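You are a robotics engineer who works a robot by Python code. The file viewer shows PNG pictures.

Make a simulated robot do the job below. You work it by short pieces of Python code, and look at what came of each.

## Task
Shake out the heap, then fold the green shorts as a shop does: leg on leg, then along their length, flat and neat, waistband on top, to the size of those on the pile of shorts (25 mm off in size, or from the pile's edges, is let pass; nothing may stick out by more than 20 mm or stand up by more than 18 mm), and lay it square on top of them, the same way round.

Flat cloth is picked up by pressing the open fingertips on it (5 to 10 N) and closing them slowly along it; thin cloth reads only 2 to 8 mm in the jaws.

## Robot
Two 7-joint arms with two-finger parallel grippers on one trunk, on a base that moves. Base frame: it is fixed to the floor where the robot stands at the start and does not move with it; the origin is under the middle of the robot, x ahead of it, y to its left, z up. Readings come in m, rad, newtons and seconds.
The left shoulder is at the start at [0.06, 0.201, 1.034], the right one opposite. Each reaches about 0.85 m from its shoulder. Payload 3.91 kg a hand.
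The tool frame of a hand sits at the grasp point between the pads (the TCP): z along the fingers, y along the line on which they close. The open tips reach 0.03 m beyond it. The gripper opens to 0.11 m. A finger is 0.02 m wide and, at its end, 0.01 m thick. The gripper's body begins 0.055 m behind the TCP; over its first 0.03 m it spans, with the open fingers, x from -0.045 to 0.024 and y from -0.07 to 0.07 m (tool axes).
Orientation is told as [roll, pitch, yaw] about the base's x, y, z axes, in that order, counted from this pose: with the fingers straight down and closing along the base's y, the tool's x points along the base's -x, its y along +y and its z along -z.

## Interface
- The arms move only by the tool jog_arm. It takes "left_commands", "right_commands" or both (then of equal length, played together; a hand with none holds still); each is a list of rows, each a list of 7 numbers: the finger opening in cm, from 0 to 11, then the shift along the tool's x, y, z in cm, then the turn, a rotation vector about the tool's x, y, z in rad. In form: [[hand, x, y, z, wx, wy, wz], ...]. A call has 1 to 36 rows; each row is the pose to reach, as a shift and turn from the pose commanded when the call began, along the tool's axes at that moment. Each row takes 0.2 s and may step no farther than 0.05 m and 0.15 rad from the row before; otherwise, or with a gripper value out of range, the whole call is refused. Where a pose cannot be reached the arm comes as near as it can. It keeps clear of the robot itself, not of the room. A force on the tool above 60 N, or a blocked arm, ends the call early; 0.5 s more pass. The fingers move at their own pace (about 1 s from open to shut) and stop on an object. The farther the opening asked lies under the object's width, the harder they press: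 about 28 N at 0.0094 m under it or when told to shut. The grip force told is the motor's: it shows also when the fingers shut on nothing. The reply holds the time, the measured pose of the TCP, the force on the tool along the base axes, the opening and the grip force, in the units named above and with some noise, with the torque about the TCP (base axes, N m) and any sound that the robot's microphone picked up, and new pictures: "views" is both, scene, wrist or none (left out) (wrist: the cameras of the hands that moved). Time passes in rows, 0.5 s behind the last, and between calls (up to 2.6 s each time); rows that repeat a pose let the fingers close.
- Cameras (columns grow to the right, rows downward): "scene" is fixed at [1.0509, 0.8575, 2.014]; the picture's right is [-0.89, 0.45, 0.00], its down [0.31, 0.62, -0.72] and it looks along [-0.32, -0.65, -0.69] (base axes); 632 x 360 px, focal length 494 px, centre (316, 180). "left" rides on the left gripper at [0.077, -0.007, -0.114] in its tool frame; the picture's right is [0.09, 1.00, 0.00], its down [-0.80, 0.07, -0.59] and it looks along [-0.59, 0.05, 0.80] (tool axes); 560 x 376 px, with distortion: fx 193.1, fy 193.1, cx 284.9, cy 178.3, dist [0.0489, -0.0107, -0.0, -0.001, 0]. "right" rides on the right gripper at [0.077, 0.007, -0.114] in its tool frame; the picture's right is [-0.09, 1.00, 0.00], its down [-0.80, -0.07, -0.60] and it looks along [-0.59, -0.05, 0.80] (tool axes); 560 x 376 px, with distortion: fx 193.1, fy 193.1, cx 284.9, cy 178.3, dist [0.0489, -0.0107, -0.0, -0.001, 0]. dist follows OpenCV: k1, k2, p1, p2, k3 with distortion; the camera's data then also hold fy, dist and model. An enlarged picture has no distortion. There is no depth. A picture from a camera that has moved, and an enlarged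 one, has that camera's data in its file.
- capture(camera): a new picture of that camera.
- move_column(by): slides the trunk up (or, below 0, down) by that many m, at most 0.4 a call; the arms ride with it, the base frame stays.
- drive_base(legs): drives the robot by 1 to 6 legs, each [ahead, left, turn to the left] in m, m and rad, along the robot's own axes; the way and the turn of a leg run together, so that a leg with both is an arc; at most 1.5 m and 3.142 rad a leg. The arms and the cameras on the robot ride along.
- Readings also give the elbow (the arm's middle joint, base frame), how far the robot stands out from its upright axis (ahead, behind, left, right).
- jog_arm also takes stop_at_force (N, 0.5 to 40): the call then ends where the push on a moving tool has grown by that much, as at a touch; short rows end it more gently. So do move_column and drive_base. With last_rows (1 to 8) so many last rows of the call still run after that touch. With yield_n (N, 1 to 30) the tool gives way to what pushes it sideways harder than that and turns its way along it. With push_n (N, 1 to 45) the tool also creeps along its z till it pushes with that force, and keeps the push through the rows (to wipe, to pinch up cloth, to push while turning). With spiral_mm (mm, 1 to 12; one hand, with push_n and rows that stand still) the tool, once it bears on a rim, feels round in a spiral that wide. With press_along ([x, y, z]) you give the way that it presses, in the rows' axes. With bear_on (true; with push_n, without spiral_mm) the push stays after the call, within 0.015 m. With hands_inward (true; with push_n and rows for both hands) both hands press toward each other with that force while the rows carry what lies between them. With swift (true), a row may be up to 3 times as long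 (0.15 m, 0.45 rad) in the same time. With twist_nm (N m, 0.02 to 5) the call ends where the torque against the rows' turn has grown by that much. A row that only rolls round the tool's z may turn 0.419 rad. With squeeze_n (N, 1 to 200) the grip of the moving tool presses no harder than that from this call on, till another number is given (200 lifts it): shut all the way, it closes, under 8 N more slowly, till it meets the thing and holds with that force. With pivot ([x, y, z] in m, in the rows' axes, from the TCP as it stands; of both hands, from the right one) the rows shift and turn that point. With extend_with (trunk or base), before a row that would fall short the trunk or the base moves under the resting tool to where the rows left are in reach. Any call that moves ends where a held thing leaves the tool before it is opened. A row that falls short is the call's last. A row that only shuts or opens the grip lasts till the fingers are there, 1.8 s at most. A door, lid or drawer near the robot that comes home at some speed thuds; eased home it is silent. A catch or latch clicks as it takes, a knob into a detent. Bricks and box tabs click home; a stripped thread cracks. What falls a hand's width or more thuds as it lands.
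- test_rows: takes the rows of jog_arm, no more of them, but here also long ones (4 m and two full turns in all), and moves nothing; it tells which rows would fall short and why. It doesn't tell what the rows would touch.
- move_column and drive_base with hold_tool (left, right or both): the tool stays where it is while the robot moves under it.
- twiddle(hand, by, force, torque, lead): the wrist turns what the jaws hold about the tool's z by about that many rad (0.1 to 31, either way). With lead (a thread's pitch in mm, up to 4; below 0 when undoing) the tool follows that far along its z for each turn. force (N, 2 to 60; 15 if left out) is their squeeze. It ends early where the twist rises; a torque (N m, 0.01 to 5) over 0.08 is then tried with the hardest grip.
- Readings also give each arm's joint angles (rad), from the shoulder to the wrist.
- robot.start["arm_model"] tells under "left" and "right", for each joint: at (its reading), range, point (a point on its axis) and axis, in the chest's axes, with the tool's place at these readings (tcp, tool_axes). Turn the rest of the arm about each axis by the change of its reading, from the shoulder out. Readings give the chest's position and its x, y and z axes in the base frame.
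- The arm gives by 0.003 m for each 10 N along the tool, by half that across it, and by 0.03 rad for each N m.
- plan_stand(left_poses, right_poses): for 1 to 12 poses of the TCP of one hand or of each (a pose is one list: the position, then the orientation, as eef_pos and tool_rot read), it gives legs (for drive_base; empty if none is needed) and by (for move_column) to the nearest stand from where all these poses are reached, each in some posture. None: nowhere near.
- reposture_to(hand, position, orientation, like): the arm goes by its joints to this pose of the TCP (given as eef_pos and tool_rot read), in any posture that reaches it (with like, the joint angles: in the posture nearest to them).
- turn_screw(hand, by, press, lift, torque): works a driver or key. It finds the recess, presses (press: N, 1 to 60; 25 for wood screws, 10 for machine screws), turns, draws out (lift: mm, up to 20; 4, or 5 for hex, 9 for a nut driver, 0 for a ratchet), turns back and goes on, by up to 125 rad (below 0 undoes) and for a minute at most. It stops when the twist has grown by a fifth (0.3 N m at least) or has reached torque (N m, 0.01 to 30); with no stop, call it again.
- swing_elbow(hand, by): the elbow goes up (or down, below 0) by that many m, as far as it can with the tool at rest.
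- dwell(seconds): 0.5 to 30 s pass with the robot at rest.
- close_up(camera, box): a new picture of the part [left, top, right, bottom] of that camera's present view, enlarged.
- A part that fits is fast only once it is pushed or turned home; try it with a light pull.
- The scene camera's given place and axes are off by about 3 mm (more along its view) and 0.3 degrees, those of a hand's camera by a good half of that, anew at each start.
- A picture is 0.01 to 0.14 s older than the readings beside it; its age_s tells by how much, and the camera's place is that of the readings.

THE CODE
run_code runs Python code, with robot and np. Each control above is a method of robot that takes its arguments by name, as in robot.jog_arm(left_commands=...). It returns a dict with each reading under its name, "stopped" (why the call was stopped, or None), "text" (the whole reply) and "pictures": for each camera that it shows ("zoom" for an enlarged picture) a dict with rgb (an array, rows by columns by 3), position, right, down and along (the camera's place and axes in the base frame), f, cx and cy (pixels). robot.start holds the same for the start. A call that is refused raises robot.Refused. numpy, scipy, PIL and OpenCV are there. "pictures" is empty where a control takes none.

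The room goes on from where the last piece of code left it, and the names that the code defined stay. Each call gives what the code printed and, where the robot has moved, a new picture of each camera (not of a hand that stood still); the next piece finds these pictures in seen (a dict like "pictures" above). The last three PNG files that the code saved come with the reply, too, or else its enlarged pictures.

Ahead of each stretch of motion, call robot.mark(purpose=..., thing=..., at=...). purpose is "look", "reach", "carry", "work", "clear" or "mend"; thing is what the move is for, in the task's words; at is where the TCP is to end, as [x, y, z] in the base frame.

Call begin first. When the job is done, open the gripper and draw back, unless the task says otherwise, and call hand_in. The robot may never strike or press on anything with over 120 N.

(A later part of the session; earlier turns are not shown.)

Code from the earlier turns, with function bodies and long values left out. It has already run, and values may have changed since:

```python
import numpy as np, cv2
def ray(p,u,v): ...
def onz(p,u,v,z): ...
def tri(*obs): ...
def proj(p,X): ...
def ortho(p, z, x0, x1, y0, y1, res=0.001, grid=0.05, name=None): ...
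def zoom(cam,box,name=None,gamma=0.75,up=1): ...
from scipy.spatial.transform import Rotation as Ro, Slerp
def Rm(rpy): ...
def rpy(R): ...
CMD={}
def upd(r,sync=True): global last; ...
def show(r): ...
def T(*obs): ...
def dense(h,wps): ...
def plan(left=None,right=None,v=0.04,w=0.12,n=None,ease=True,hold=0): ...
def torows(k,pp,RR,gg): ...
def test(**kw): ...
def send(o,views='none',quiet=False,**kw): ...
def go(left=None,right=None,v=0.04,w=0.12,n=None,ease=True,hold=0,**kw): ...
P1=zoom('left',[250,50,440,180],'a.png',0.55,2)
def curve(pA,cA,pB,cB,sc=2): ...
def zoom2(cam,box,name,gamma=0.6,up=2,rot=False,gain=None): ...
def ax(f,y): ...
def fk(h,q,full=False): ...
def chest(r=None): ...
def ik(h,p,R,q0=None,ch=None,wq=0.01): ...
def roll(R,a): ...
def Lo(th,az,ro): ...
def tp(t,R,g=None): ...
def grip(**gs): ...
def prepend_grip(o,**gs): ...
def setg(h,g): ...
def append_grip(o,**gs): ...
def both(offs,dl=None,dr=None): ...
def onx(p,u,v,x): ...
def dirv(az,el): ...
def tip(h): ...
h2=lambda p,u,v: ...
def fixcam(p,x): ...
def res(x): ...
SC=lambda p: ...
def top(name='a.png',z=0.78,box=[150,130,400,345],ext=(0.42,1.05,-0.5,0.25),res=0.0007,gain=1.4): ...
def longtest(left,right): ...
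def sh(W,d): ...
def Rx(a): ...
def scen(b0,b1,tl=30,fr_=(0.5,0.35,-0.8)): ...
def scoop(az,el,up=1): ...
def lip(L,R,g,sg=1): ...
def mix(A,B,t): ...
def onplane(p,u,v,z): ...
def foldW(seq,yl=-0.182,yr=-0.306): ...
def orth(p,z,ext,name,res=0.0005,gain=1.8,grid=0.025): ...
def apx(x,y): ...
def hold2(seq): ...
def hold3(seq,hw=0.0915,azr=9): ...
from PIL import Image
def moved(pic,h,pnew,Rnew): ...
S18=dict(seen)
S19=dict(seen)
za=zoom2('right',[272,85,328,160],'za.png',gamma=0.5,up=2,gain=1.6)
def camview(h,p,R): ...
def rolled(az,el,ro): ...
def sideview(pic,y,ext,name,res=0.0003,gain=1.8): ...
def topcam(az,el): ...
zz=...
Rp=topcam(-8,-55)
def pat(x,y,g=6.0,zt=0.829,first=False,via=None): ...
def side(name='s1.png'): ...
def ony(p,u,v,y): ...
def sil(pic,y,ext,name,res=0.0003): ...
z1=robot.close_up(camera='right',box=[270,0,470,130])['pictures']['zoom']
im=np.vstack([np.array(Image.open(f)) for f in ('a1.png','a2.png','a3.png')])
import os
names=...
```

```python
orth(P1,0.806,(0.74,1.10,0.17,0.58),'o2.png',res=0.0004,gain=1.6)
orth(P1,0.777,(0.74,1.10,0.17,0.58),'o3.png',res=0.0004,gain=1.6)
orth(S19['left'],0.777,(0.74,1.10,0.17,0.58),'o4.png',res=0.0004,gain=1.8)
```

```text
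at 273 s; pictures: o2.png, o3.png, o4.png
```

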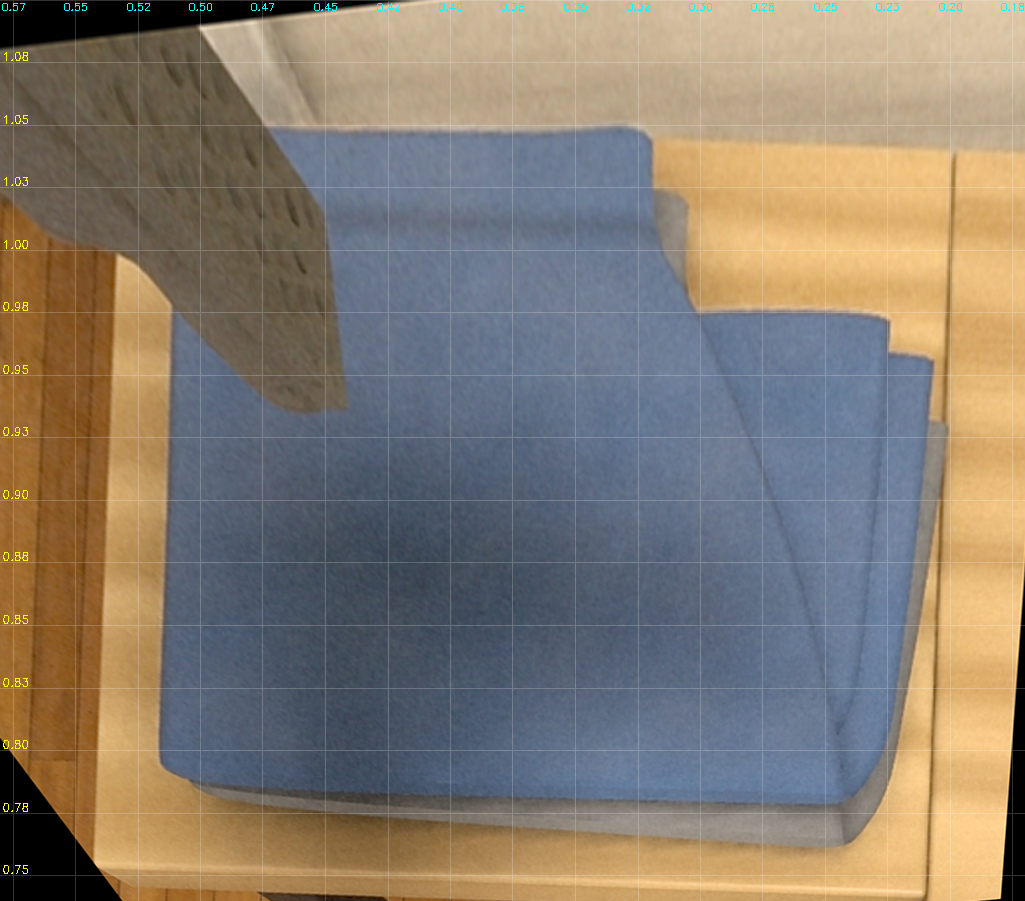

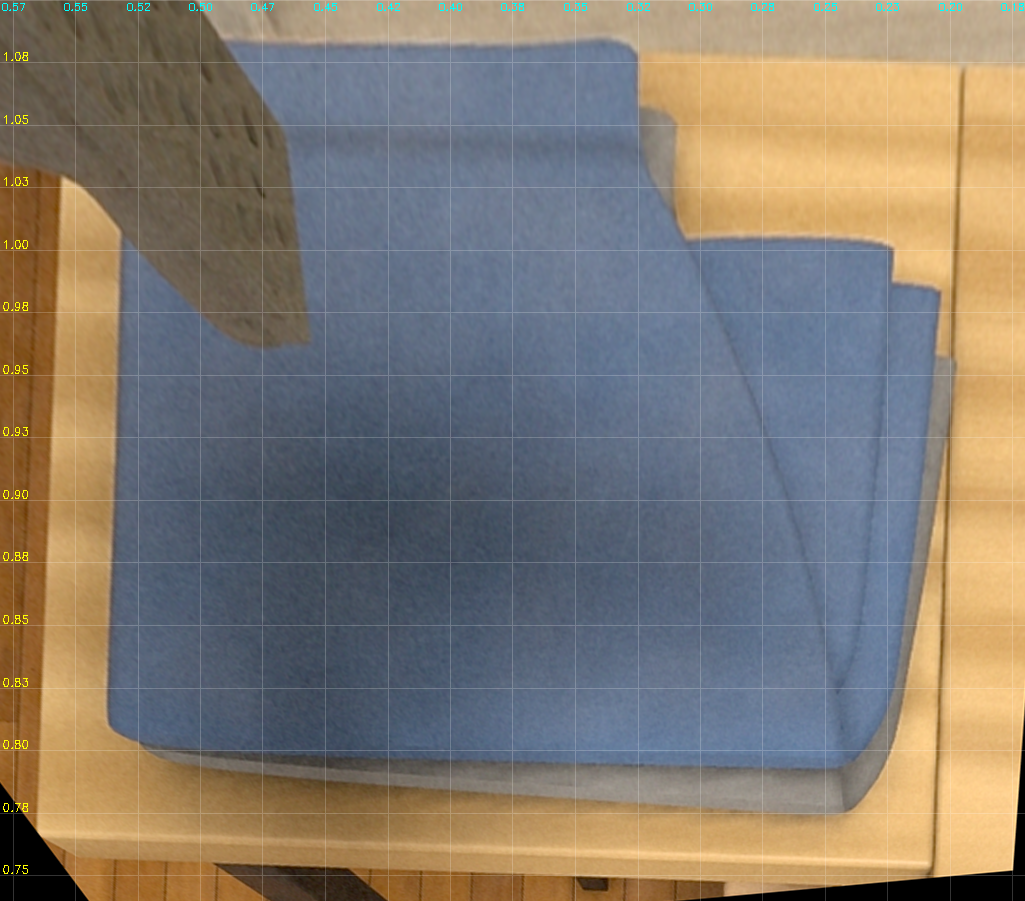

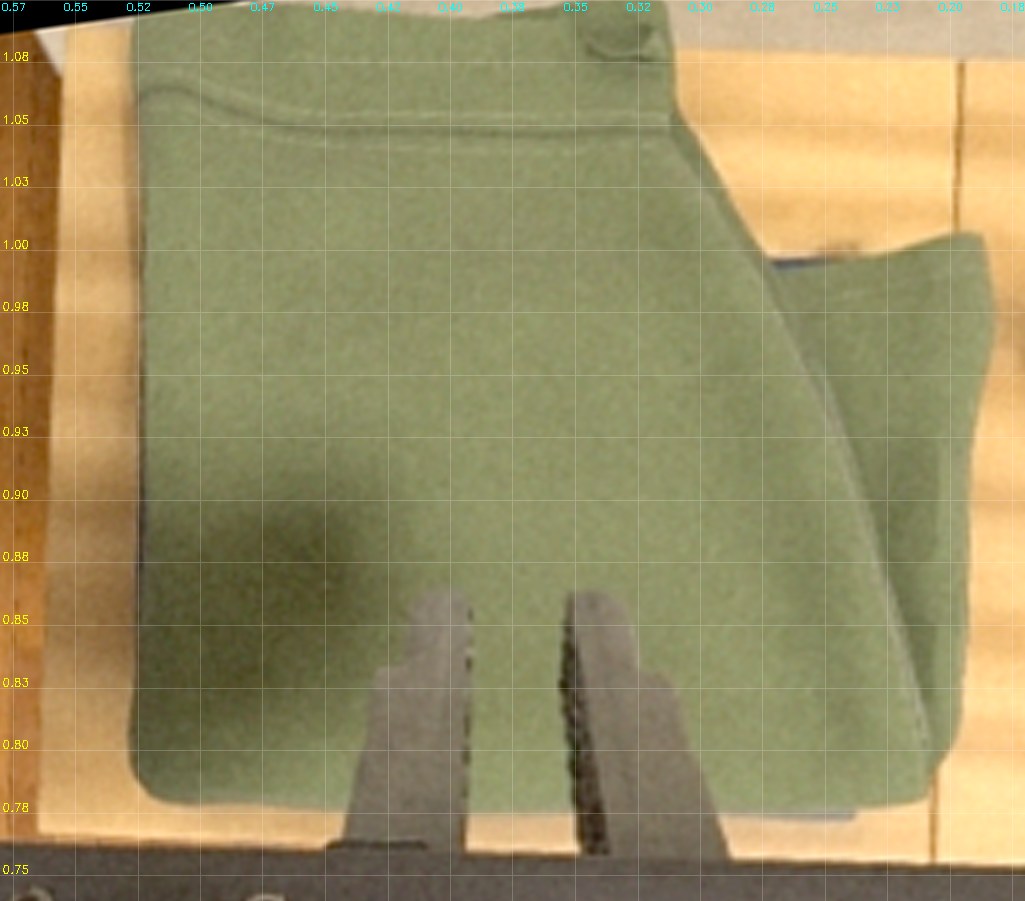

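```python
Rp=topcam(-3,-55)
r=pat(0.808,0.442,g=8.2,zt=0.8245)
side('s0.png')
r=go(left=[tp([0.808,0.442,0.862],Rp,8.2)],v=0.015)
side('s1.png')
```

```text
["left joints allow a turn about the tool's z of: [4.363, -1.571]"]
left off by [0.0012 0.0007 0.003 ]
t 277.1 stopped stopped in row 7 (left hand): the force on the tool changed by as much as was asked; the commanded pose now lies on the row's line, as far along as the tool got base [0.199, 0.5231, 0.003] chest [0.2035, 0.5191, 1.0502]
left [0.792  0.4436 0.8521] [0.    0.614 3.089] F [-1.0, 0.1, 2.9] w 0.0804 0.0 elb [0.573, 0.704, 1.176]
right [0.8805 0.1278 0.9076] [-1.567 -1.154  2.531] F [-0.6, -0.2, 0.9] w 0.0344 0.0 elb [0.479, 0.092, 0.926]
["left joints allow a turn about the tool's z of: [4.538, -1.92]", "stopped in row 7 (left hand): the force on the tool changed by as much as was asked; the commanded pose now lies on the row's line, as far along as the tool got"]
tip [0.8093 0.4427 0.8276]
t 278.3 stopped None base [0.199, 0.5231, 0.003] chest [0.2037, 0.5191, 1.0502]
left [0.7901 0.4433 0.8852] [-2.000e-03  6.130e-01  3.089e+00] F [0.0, 0.1, 0.1] w 0.0804 0.1 elb [0.566, 0.71, 1.194]
right [0.8806 0.1277 0.9076] [-1.567 -1.154  2.531] F [-0.8, -0.4, 1.0] w 0.0344 0.1 elb [0.478, 0.092, 0.925]
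["left joints allow a turn about the tool's z of: [4.363, -1.571]"]
at 278 s; pictures: scene, left, s0.png, s1.png
```

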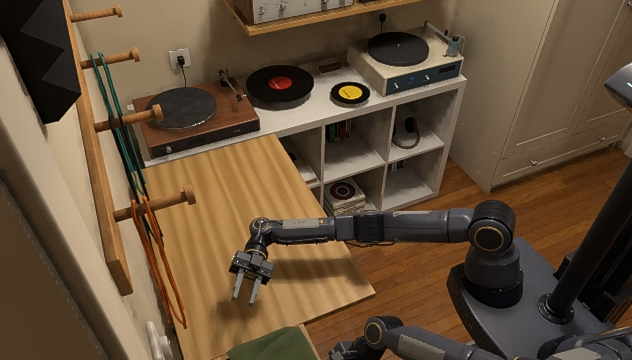

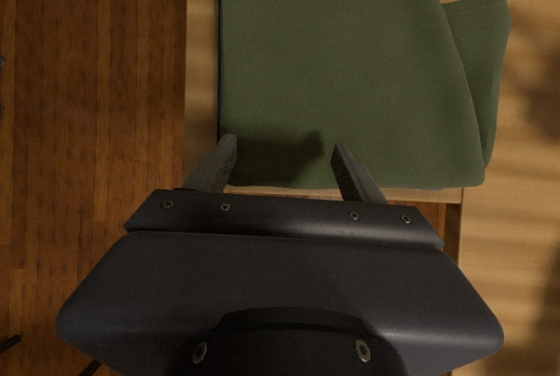

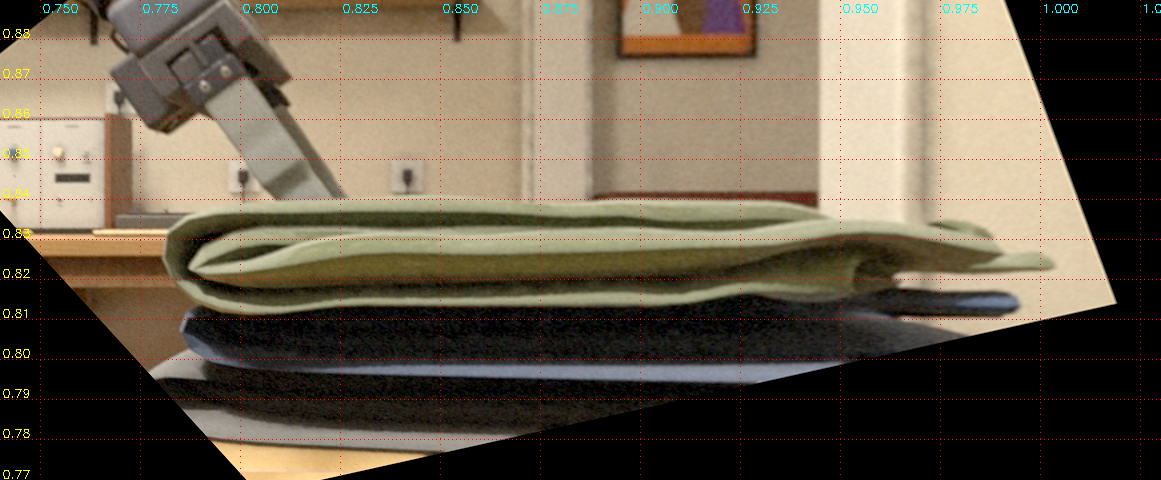

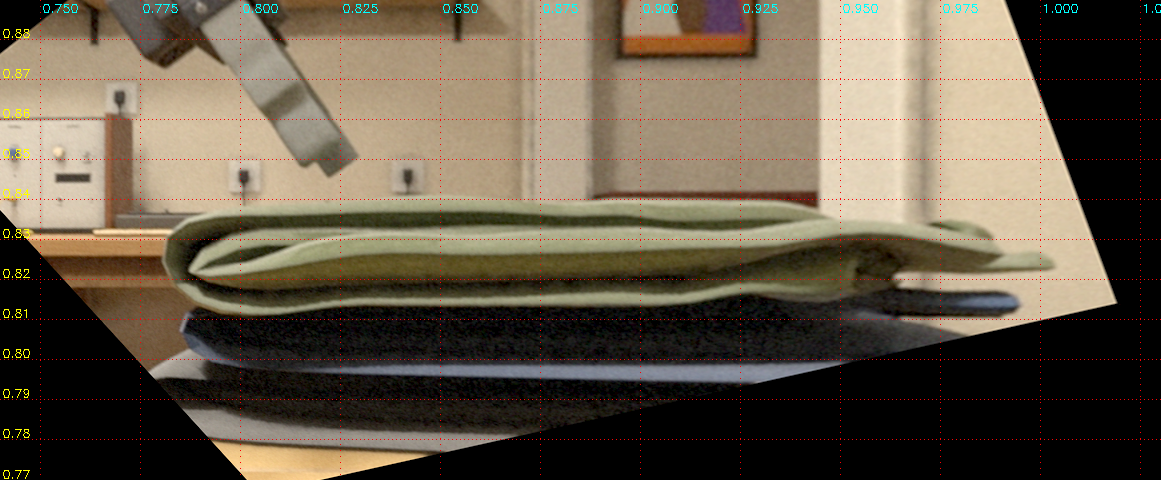

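```python
Rl2=topcam(-3,-48)
Rr3=rolled(25,-10,35)
Lw=[tp([0.79,0.425,0.93],Slerp([0,1],Ro.from_matrix([Rp,Rl2]))(0.5).as_matrix(),10),tp([0.765,0.39,1.03],Rl2,11)]
Rw=[tp([0.84,0.12,0.95],Slerp([0,1],Ro.from_matrix([CMD['right'][1],Rr3]))(0.5).as_matrix(),8),tp([0.76,0.08,1.0],Rr3,11)]
o=plan(left=Lw,right=Rw,v=0.03)
t=robot.test_rows(left_commands=o['left'][0],right_commands=o['right'][0])['text'];print(t)
if 'every row' in t:
    robot.mark(purpose="clear", thing="green shorts on the pile", at=Lw[-1][0].round(3).tolist())
    r=send(o)
    zl=zoom2('left',[185,0,405,170],'zl.png',gamma=0.6,up=2,gain=1.3)
    orth(zl,0.828,(0.74,1.10,0.17,0.58),'o1.png',res=0.0004,gain=1.8)
```

```text
every row is in reach
t 280.3 stopped None base [0.199, 0.5231, 0.003] chest [0.2028, 0.5188, 1.0497]
left [0.7451 0.3909 1.0516] [0.    0.731 3.089] F [0.0, 0.3, 0.3] w 0.11 0.0 elb [0.515, 0.692, 1.27]
right [0.7339 0.0674 1.0057] [-1.356 -0.604  1.885] F [-0.2, -1.1, 0.5] w 0.11 0.1 elb [0.26, 0.004, 0.929]
["left joints allow a turn about the tool's z of: [4.363, -1.571]", "right joints allow a turn about the tool's z of: [2.094, -4.538]"]
at 280 s; pictures: scene, right, left, zl.png, o1.png
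```

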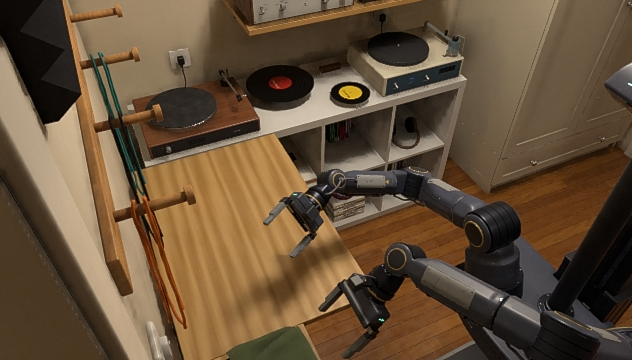

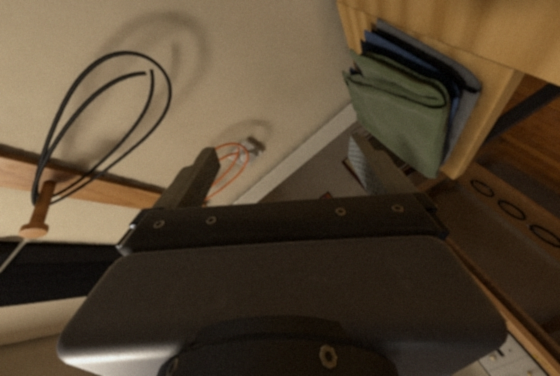

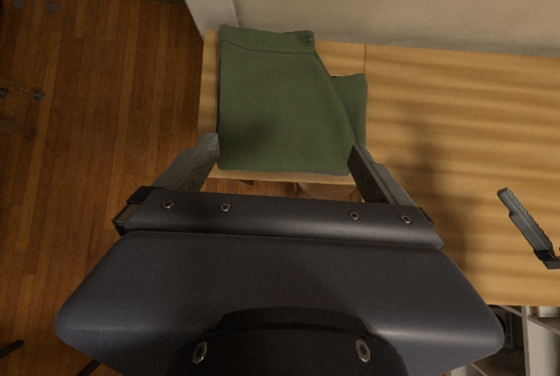

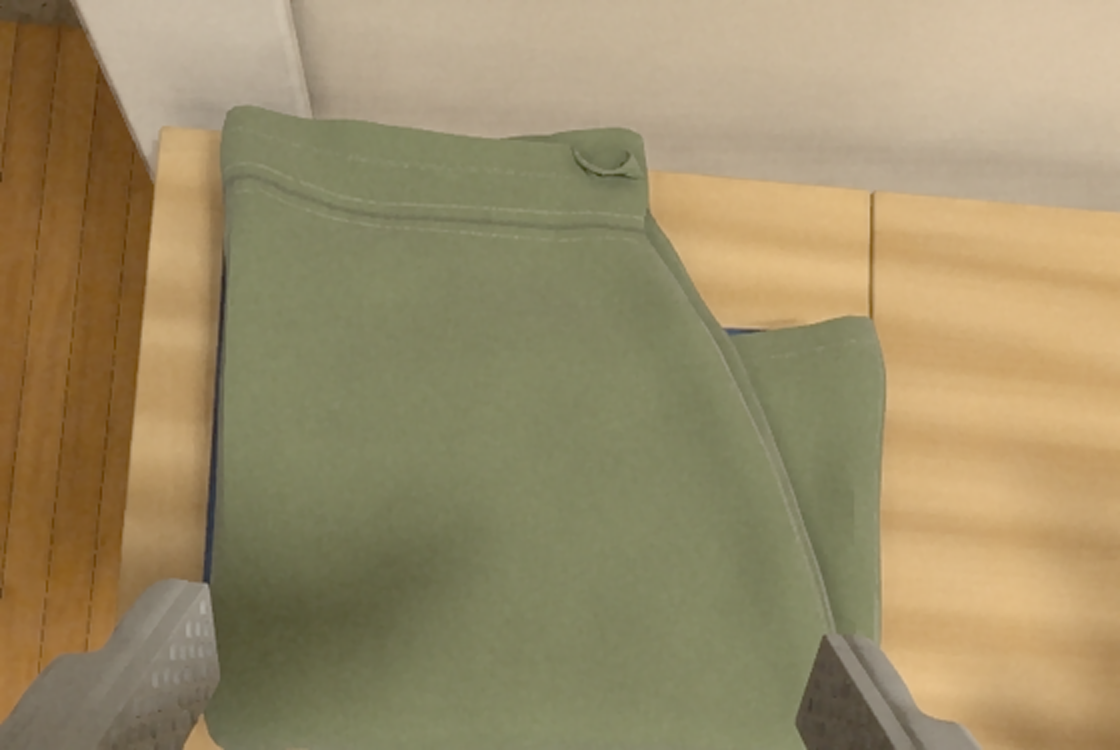

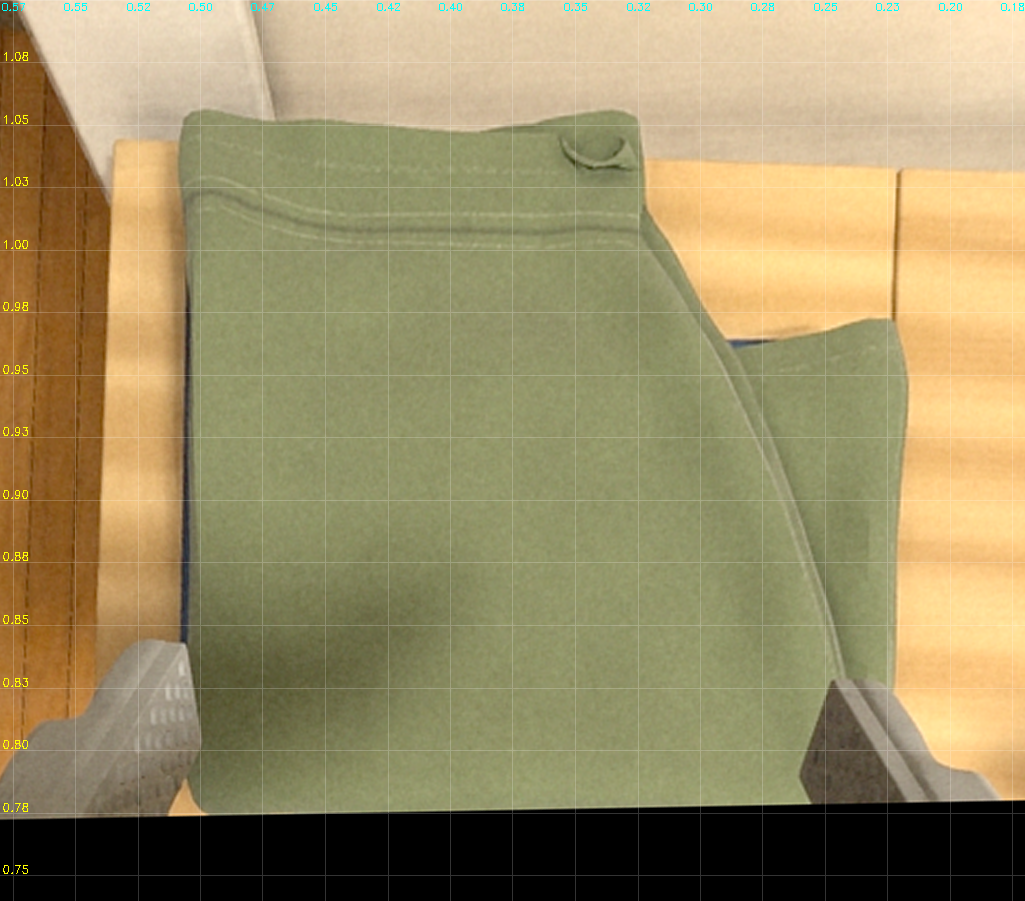

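```python
zl2=zoom2('left',[170,10,410,190],'zl.png',gamma=0.6,up=2,gain=1.3)
orth(zl2,0.824,(0.74,1.10,0.17,0.58),'o1.png',res=0.0004,gain=1.8)
zr2=zoom2('right',[320,10,500,190],'zr.png',gamma=0.6,up=2,gain=1.3)
def mask(p,z,kind):
    xs=np.arange(0.74,1.10,0.001);ys=np.arange(0.17,0.58,0.001)
    X,Y=np.meshgrid(xs,ys,indexing='ij');P=np.stack([X.ravel(),Y.ravel(),np.full(X.size,z)],1)
    uv=np.asarray(proj(p,P)).reshape(X.shape+(2,)).astype(np.float32)
    im=cv2.remap(cv2.GaussianBlur(p['rgb'],(3,3),0),uv[...,0],uv[...,1],cv2.INTER_LINEAR).astype(float)
    m=(im[...,1]>im[...,0]*1.03)&(im[...,1]>im[...,2]*1.3) if kind=='g' else (im[...,2]>im[...,0]*1.2)&(im[...,2]>im[...,1])
    m=cv2.morphologyEx(m.astype(np.uint8),cv2.MORPH_OPEN,np.ones((3,3),np.uint8))>0
    return X,Y,m
Xg,Yg,mg=mask(zl2,0.824,'g');Xb,Yb,mb=mask(P1,0.806,'b')
for y in (0.26,0.29,0.33,0.36,0.39,0.42,0.45,0.47,0.49):
    j=int(round((y-0.17)/0.001))
    print(y,'green',Xg[mg[:,j],j].min().round(3),Xg[mg[:,j],j].max().round(3),'blue',Xb[mb[:,j],j].min().round(3),Xb[mb[:,j],j].max().round(3))
for a in (0,-1,-1.5):
    c,s=np.cos(np.radians(a)),np.sin(np.radians(a))
    for n,(X,Y,m) in (('g',(Xg,Yg,mg)),('b',(Xb,Yb,mb))):
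        u=c*(X[m]-0.9)+s*(Y[m]-0.37);v=-s*(X[m]-0.9)+c*(Y[m]-0.37)
        print(a,n,'len',np.percentile(u,[0,1,99,100]).round(4),round(np.ptp(u),4),'wid',np.percentile(v,[0,1,99,100]).round(4),round(np.ptp(v),4))
```

```text
0.26 green 0.781 0.949 blue 0.779 0.974
0.29 green 0.795 0.937 blue 0.78 0.974
0.33 green 0.781 1.056 blue 0.78 1.048
0.36 green 0.78 1.046 blue 0.781 1.045
0.39 green 0.778 1.017 blue 0.782 1.045
0.42 green 0.777 1.05 blue 0.783 1.045
0.45 green 0.78 1.052 blue 0.784 1.046
0.47 green 0.882 1.042 blue 0.785 0.937
0.49 green 0.811 0.999 blue 0.787 0.954
0 g len [-0.125 -0.119  0.148  0.156] 0.281 wid [-0.149 -0.142  0.126  0.132] 0.281
0 b len [-0.121 -0.116  0.142  0.148] 0.269 wid [-0.161 -0.152  0.139  0.145] 0.306
-1 g len [-0.1256 -0.1201  0.1475  0.1567] 0.2823 wid [-0.1487 -0.1423  0.1264  0.1331] 0.2818
-1 b len [-0.1196 -0.1161  0.1413  0.1487] 0.2682 wid [-0.1602 -0.1517  0.1382  0.1434] 0.3036
-1.5 g len [-0.126  -0.1205  0.147   0.157 ] 0.283 wid [-0.1486 -0.1426  0.1268  0.1337] 0.2822
-1.5 b len [-0.1189 -0.116   0.141   0.149 ] 0.2679 wid [-0.1598 -0.1516  0.138   0.1426] 0.3024
at 280 s; pictures: zl.png, o1.png, zr.png
```

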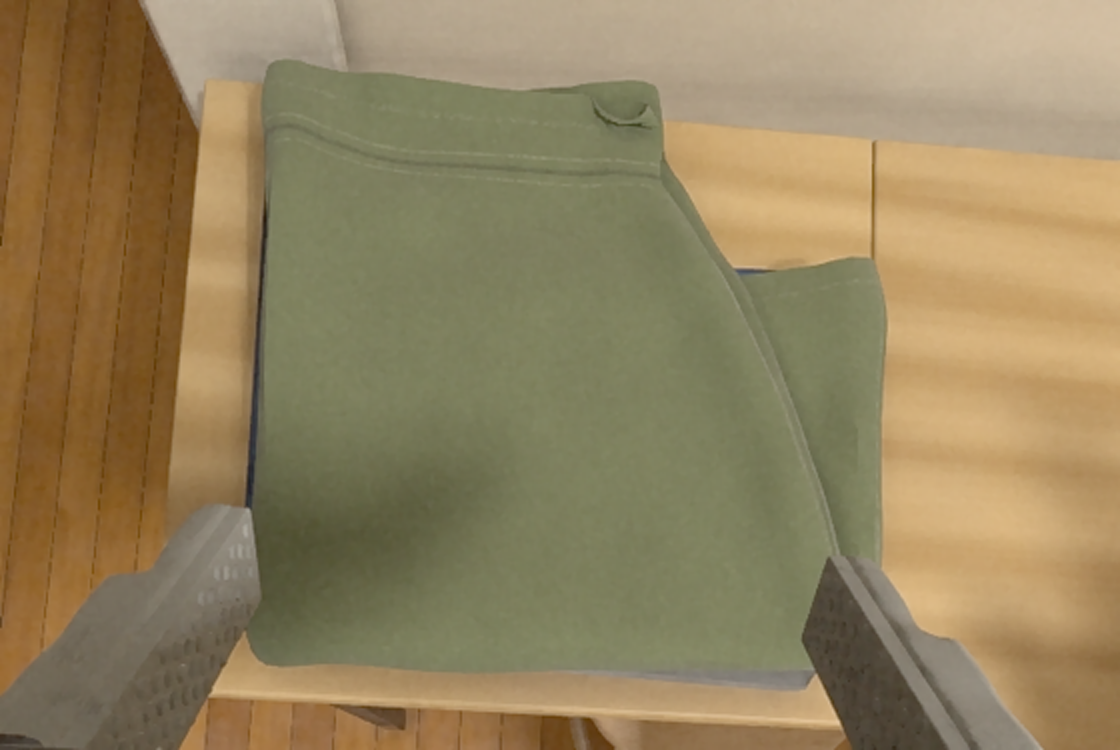

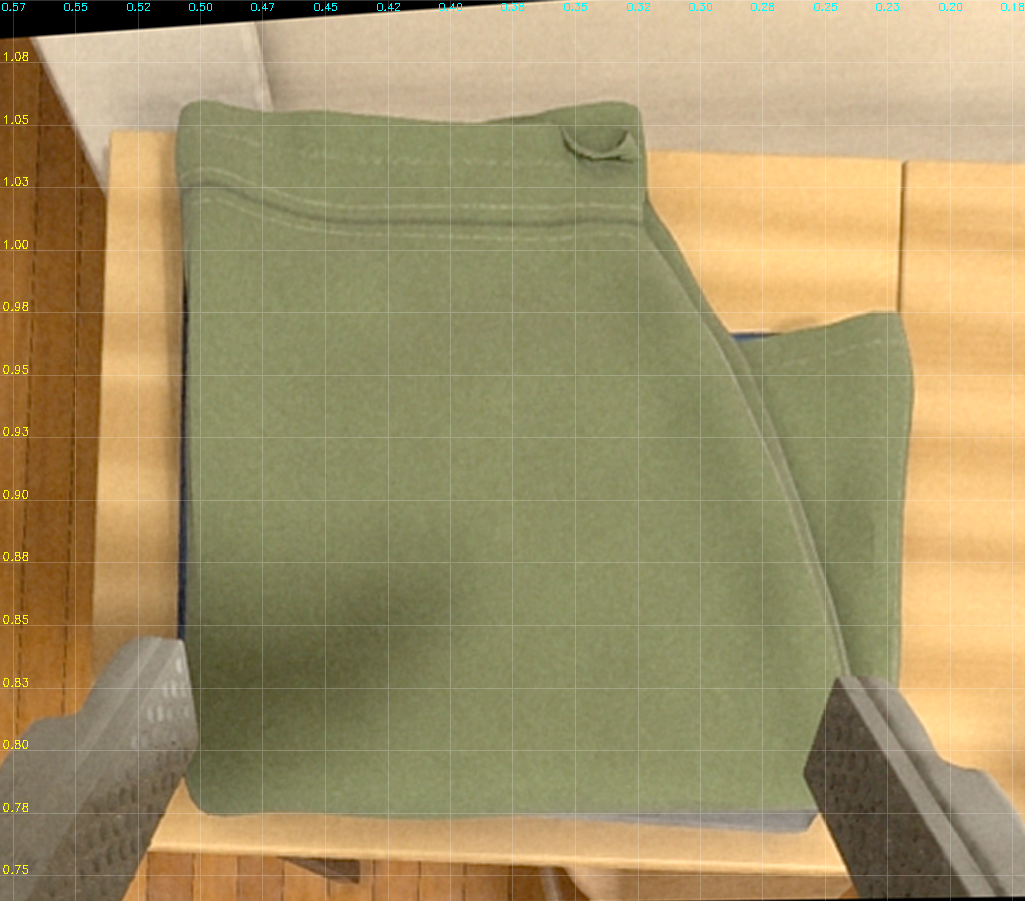

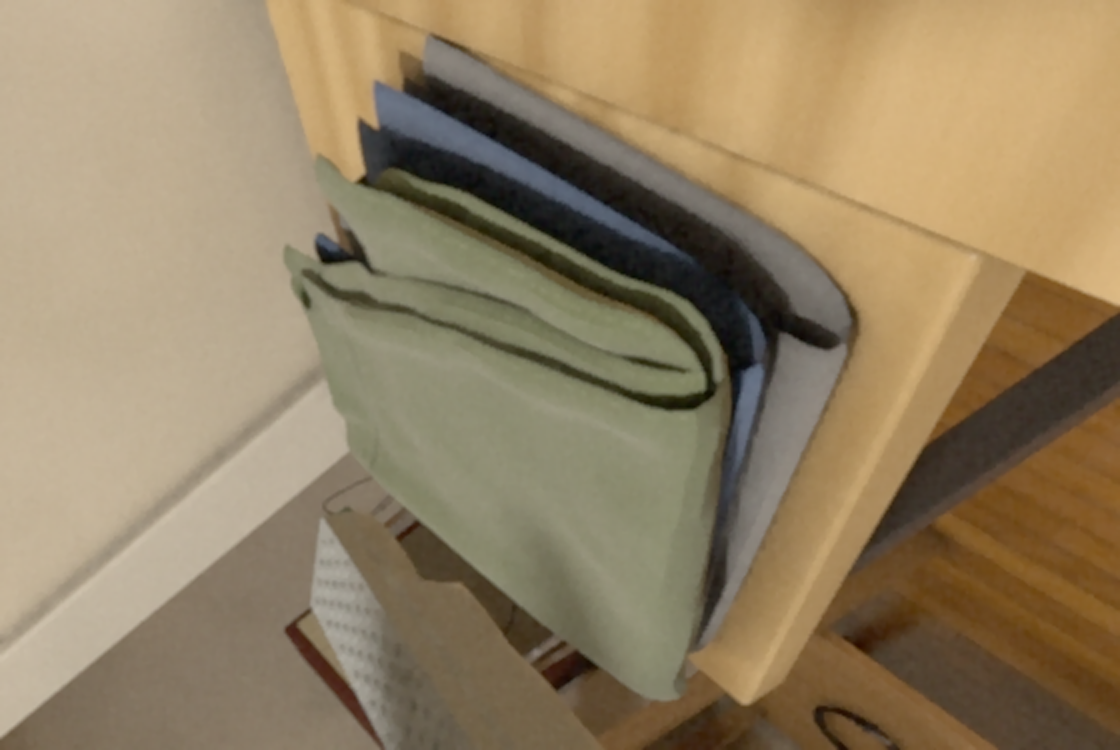

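Request:
hand_in()

```text
Handed in.
```

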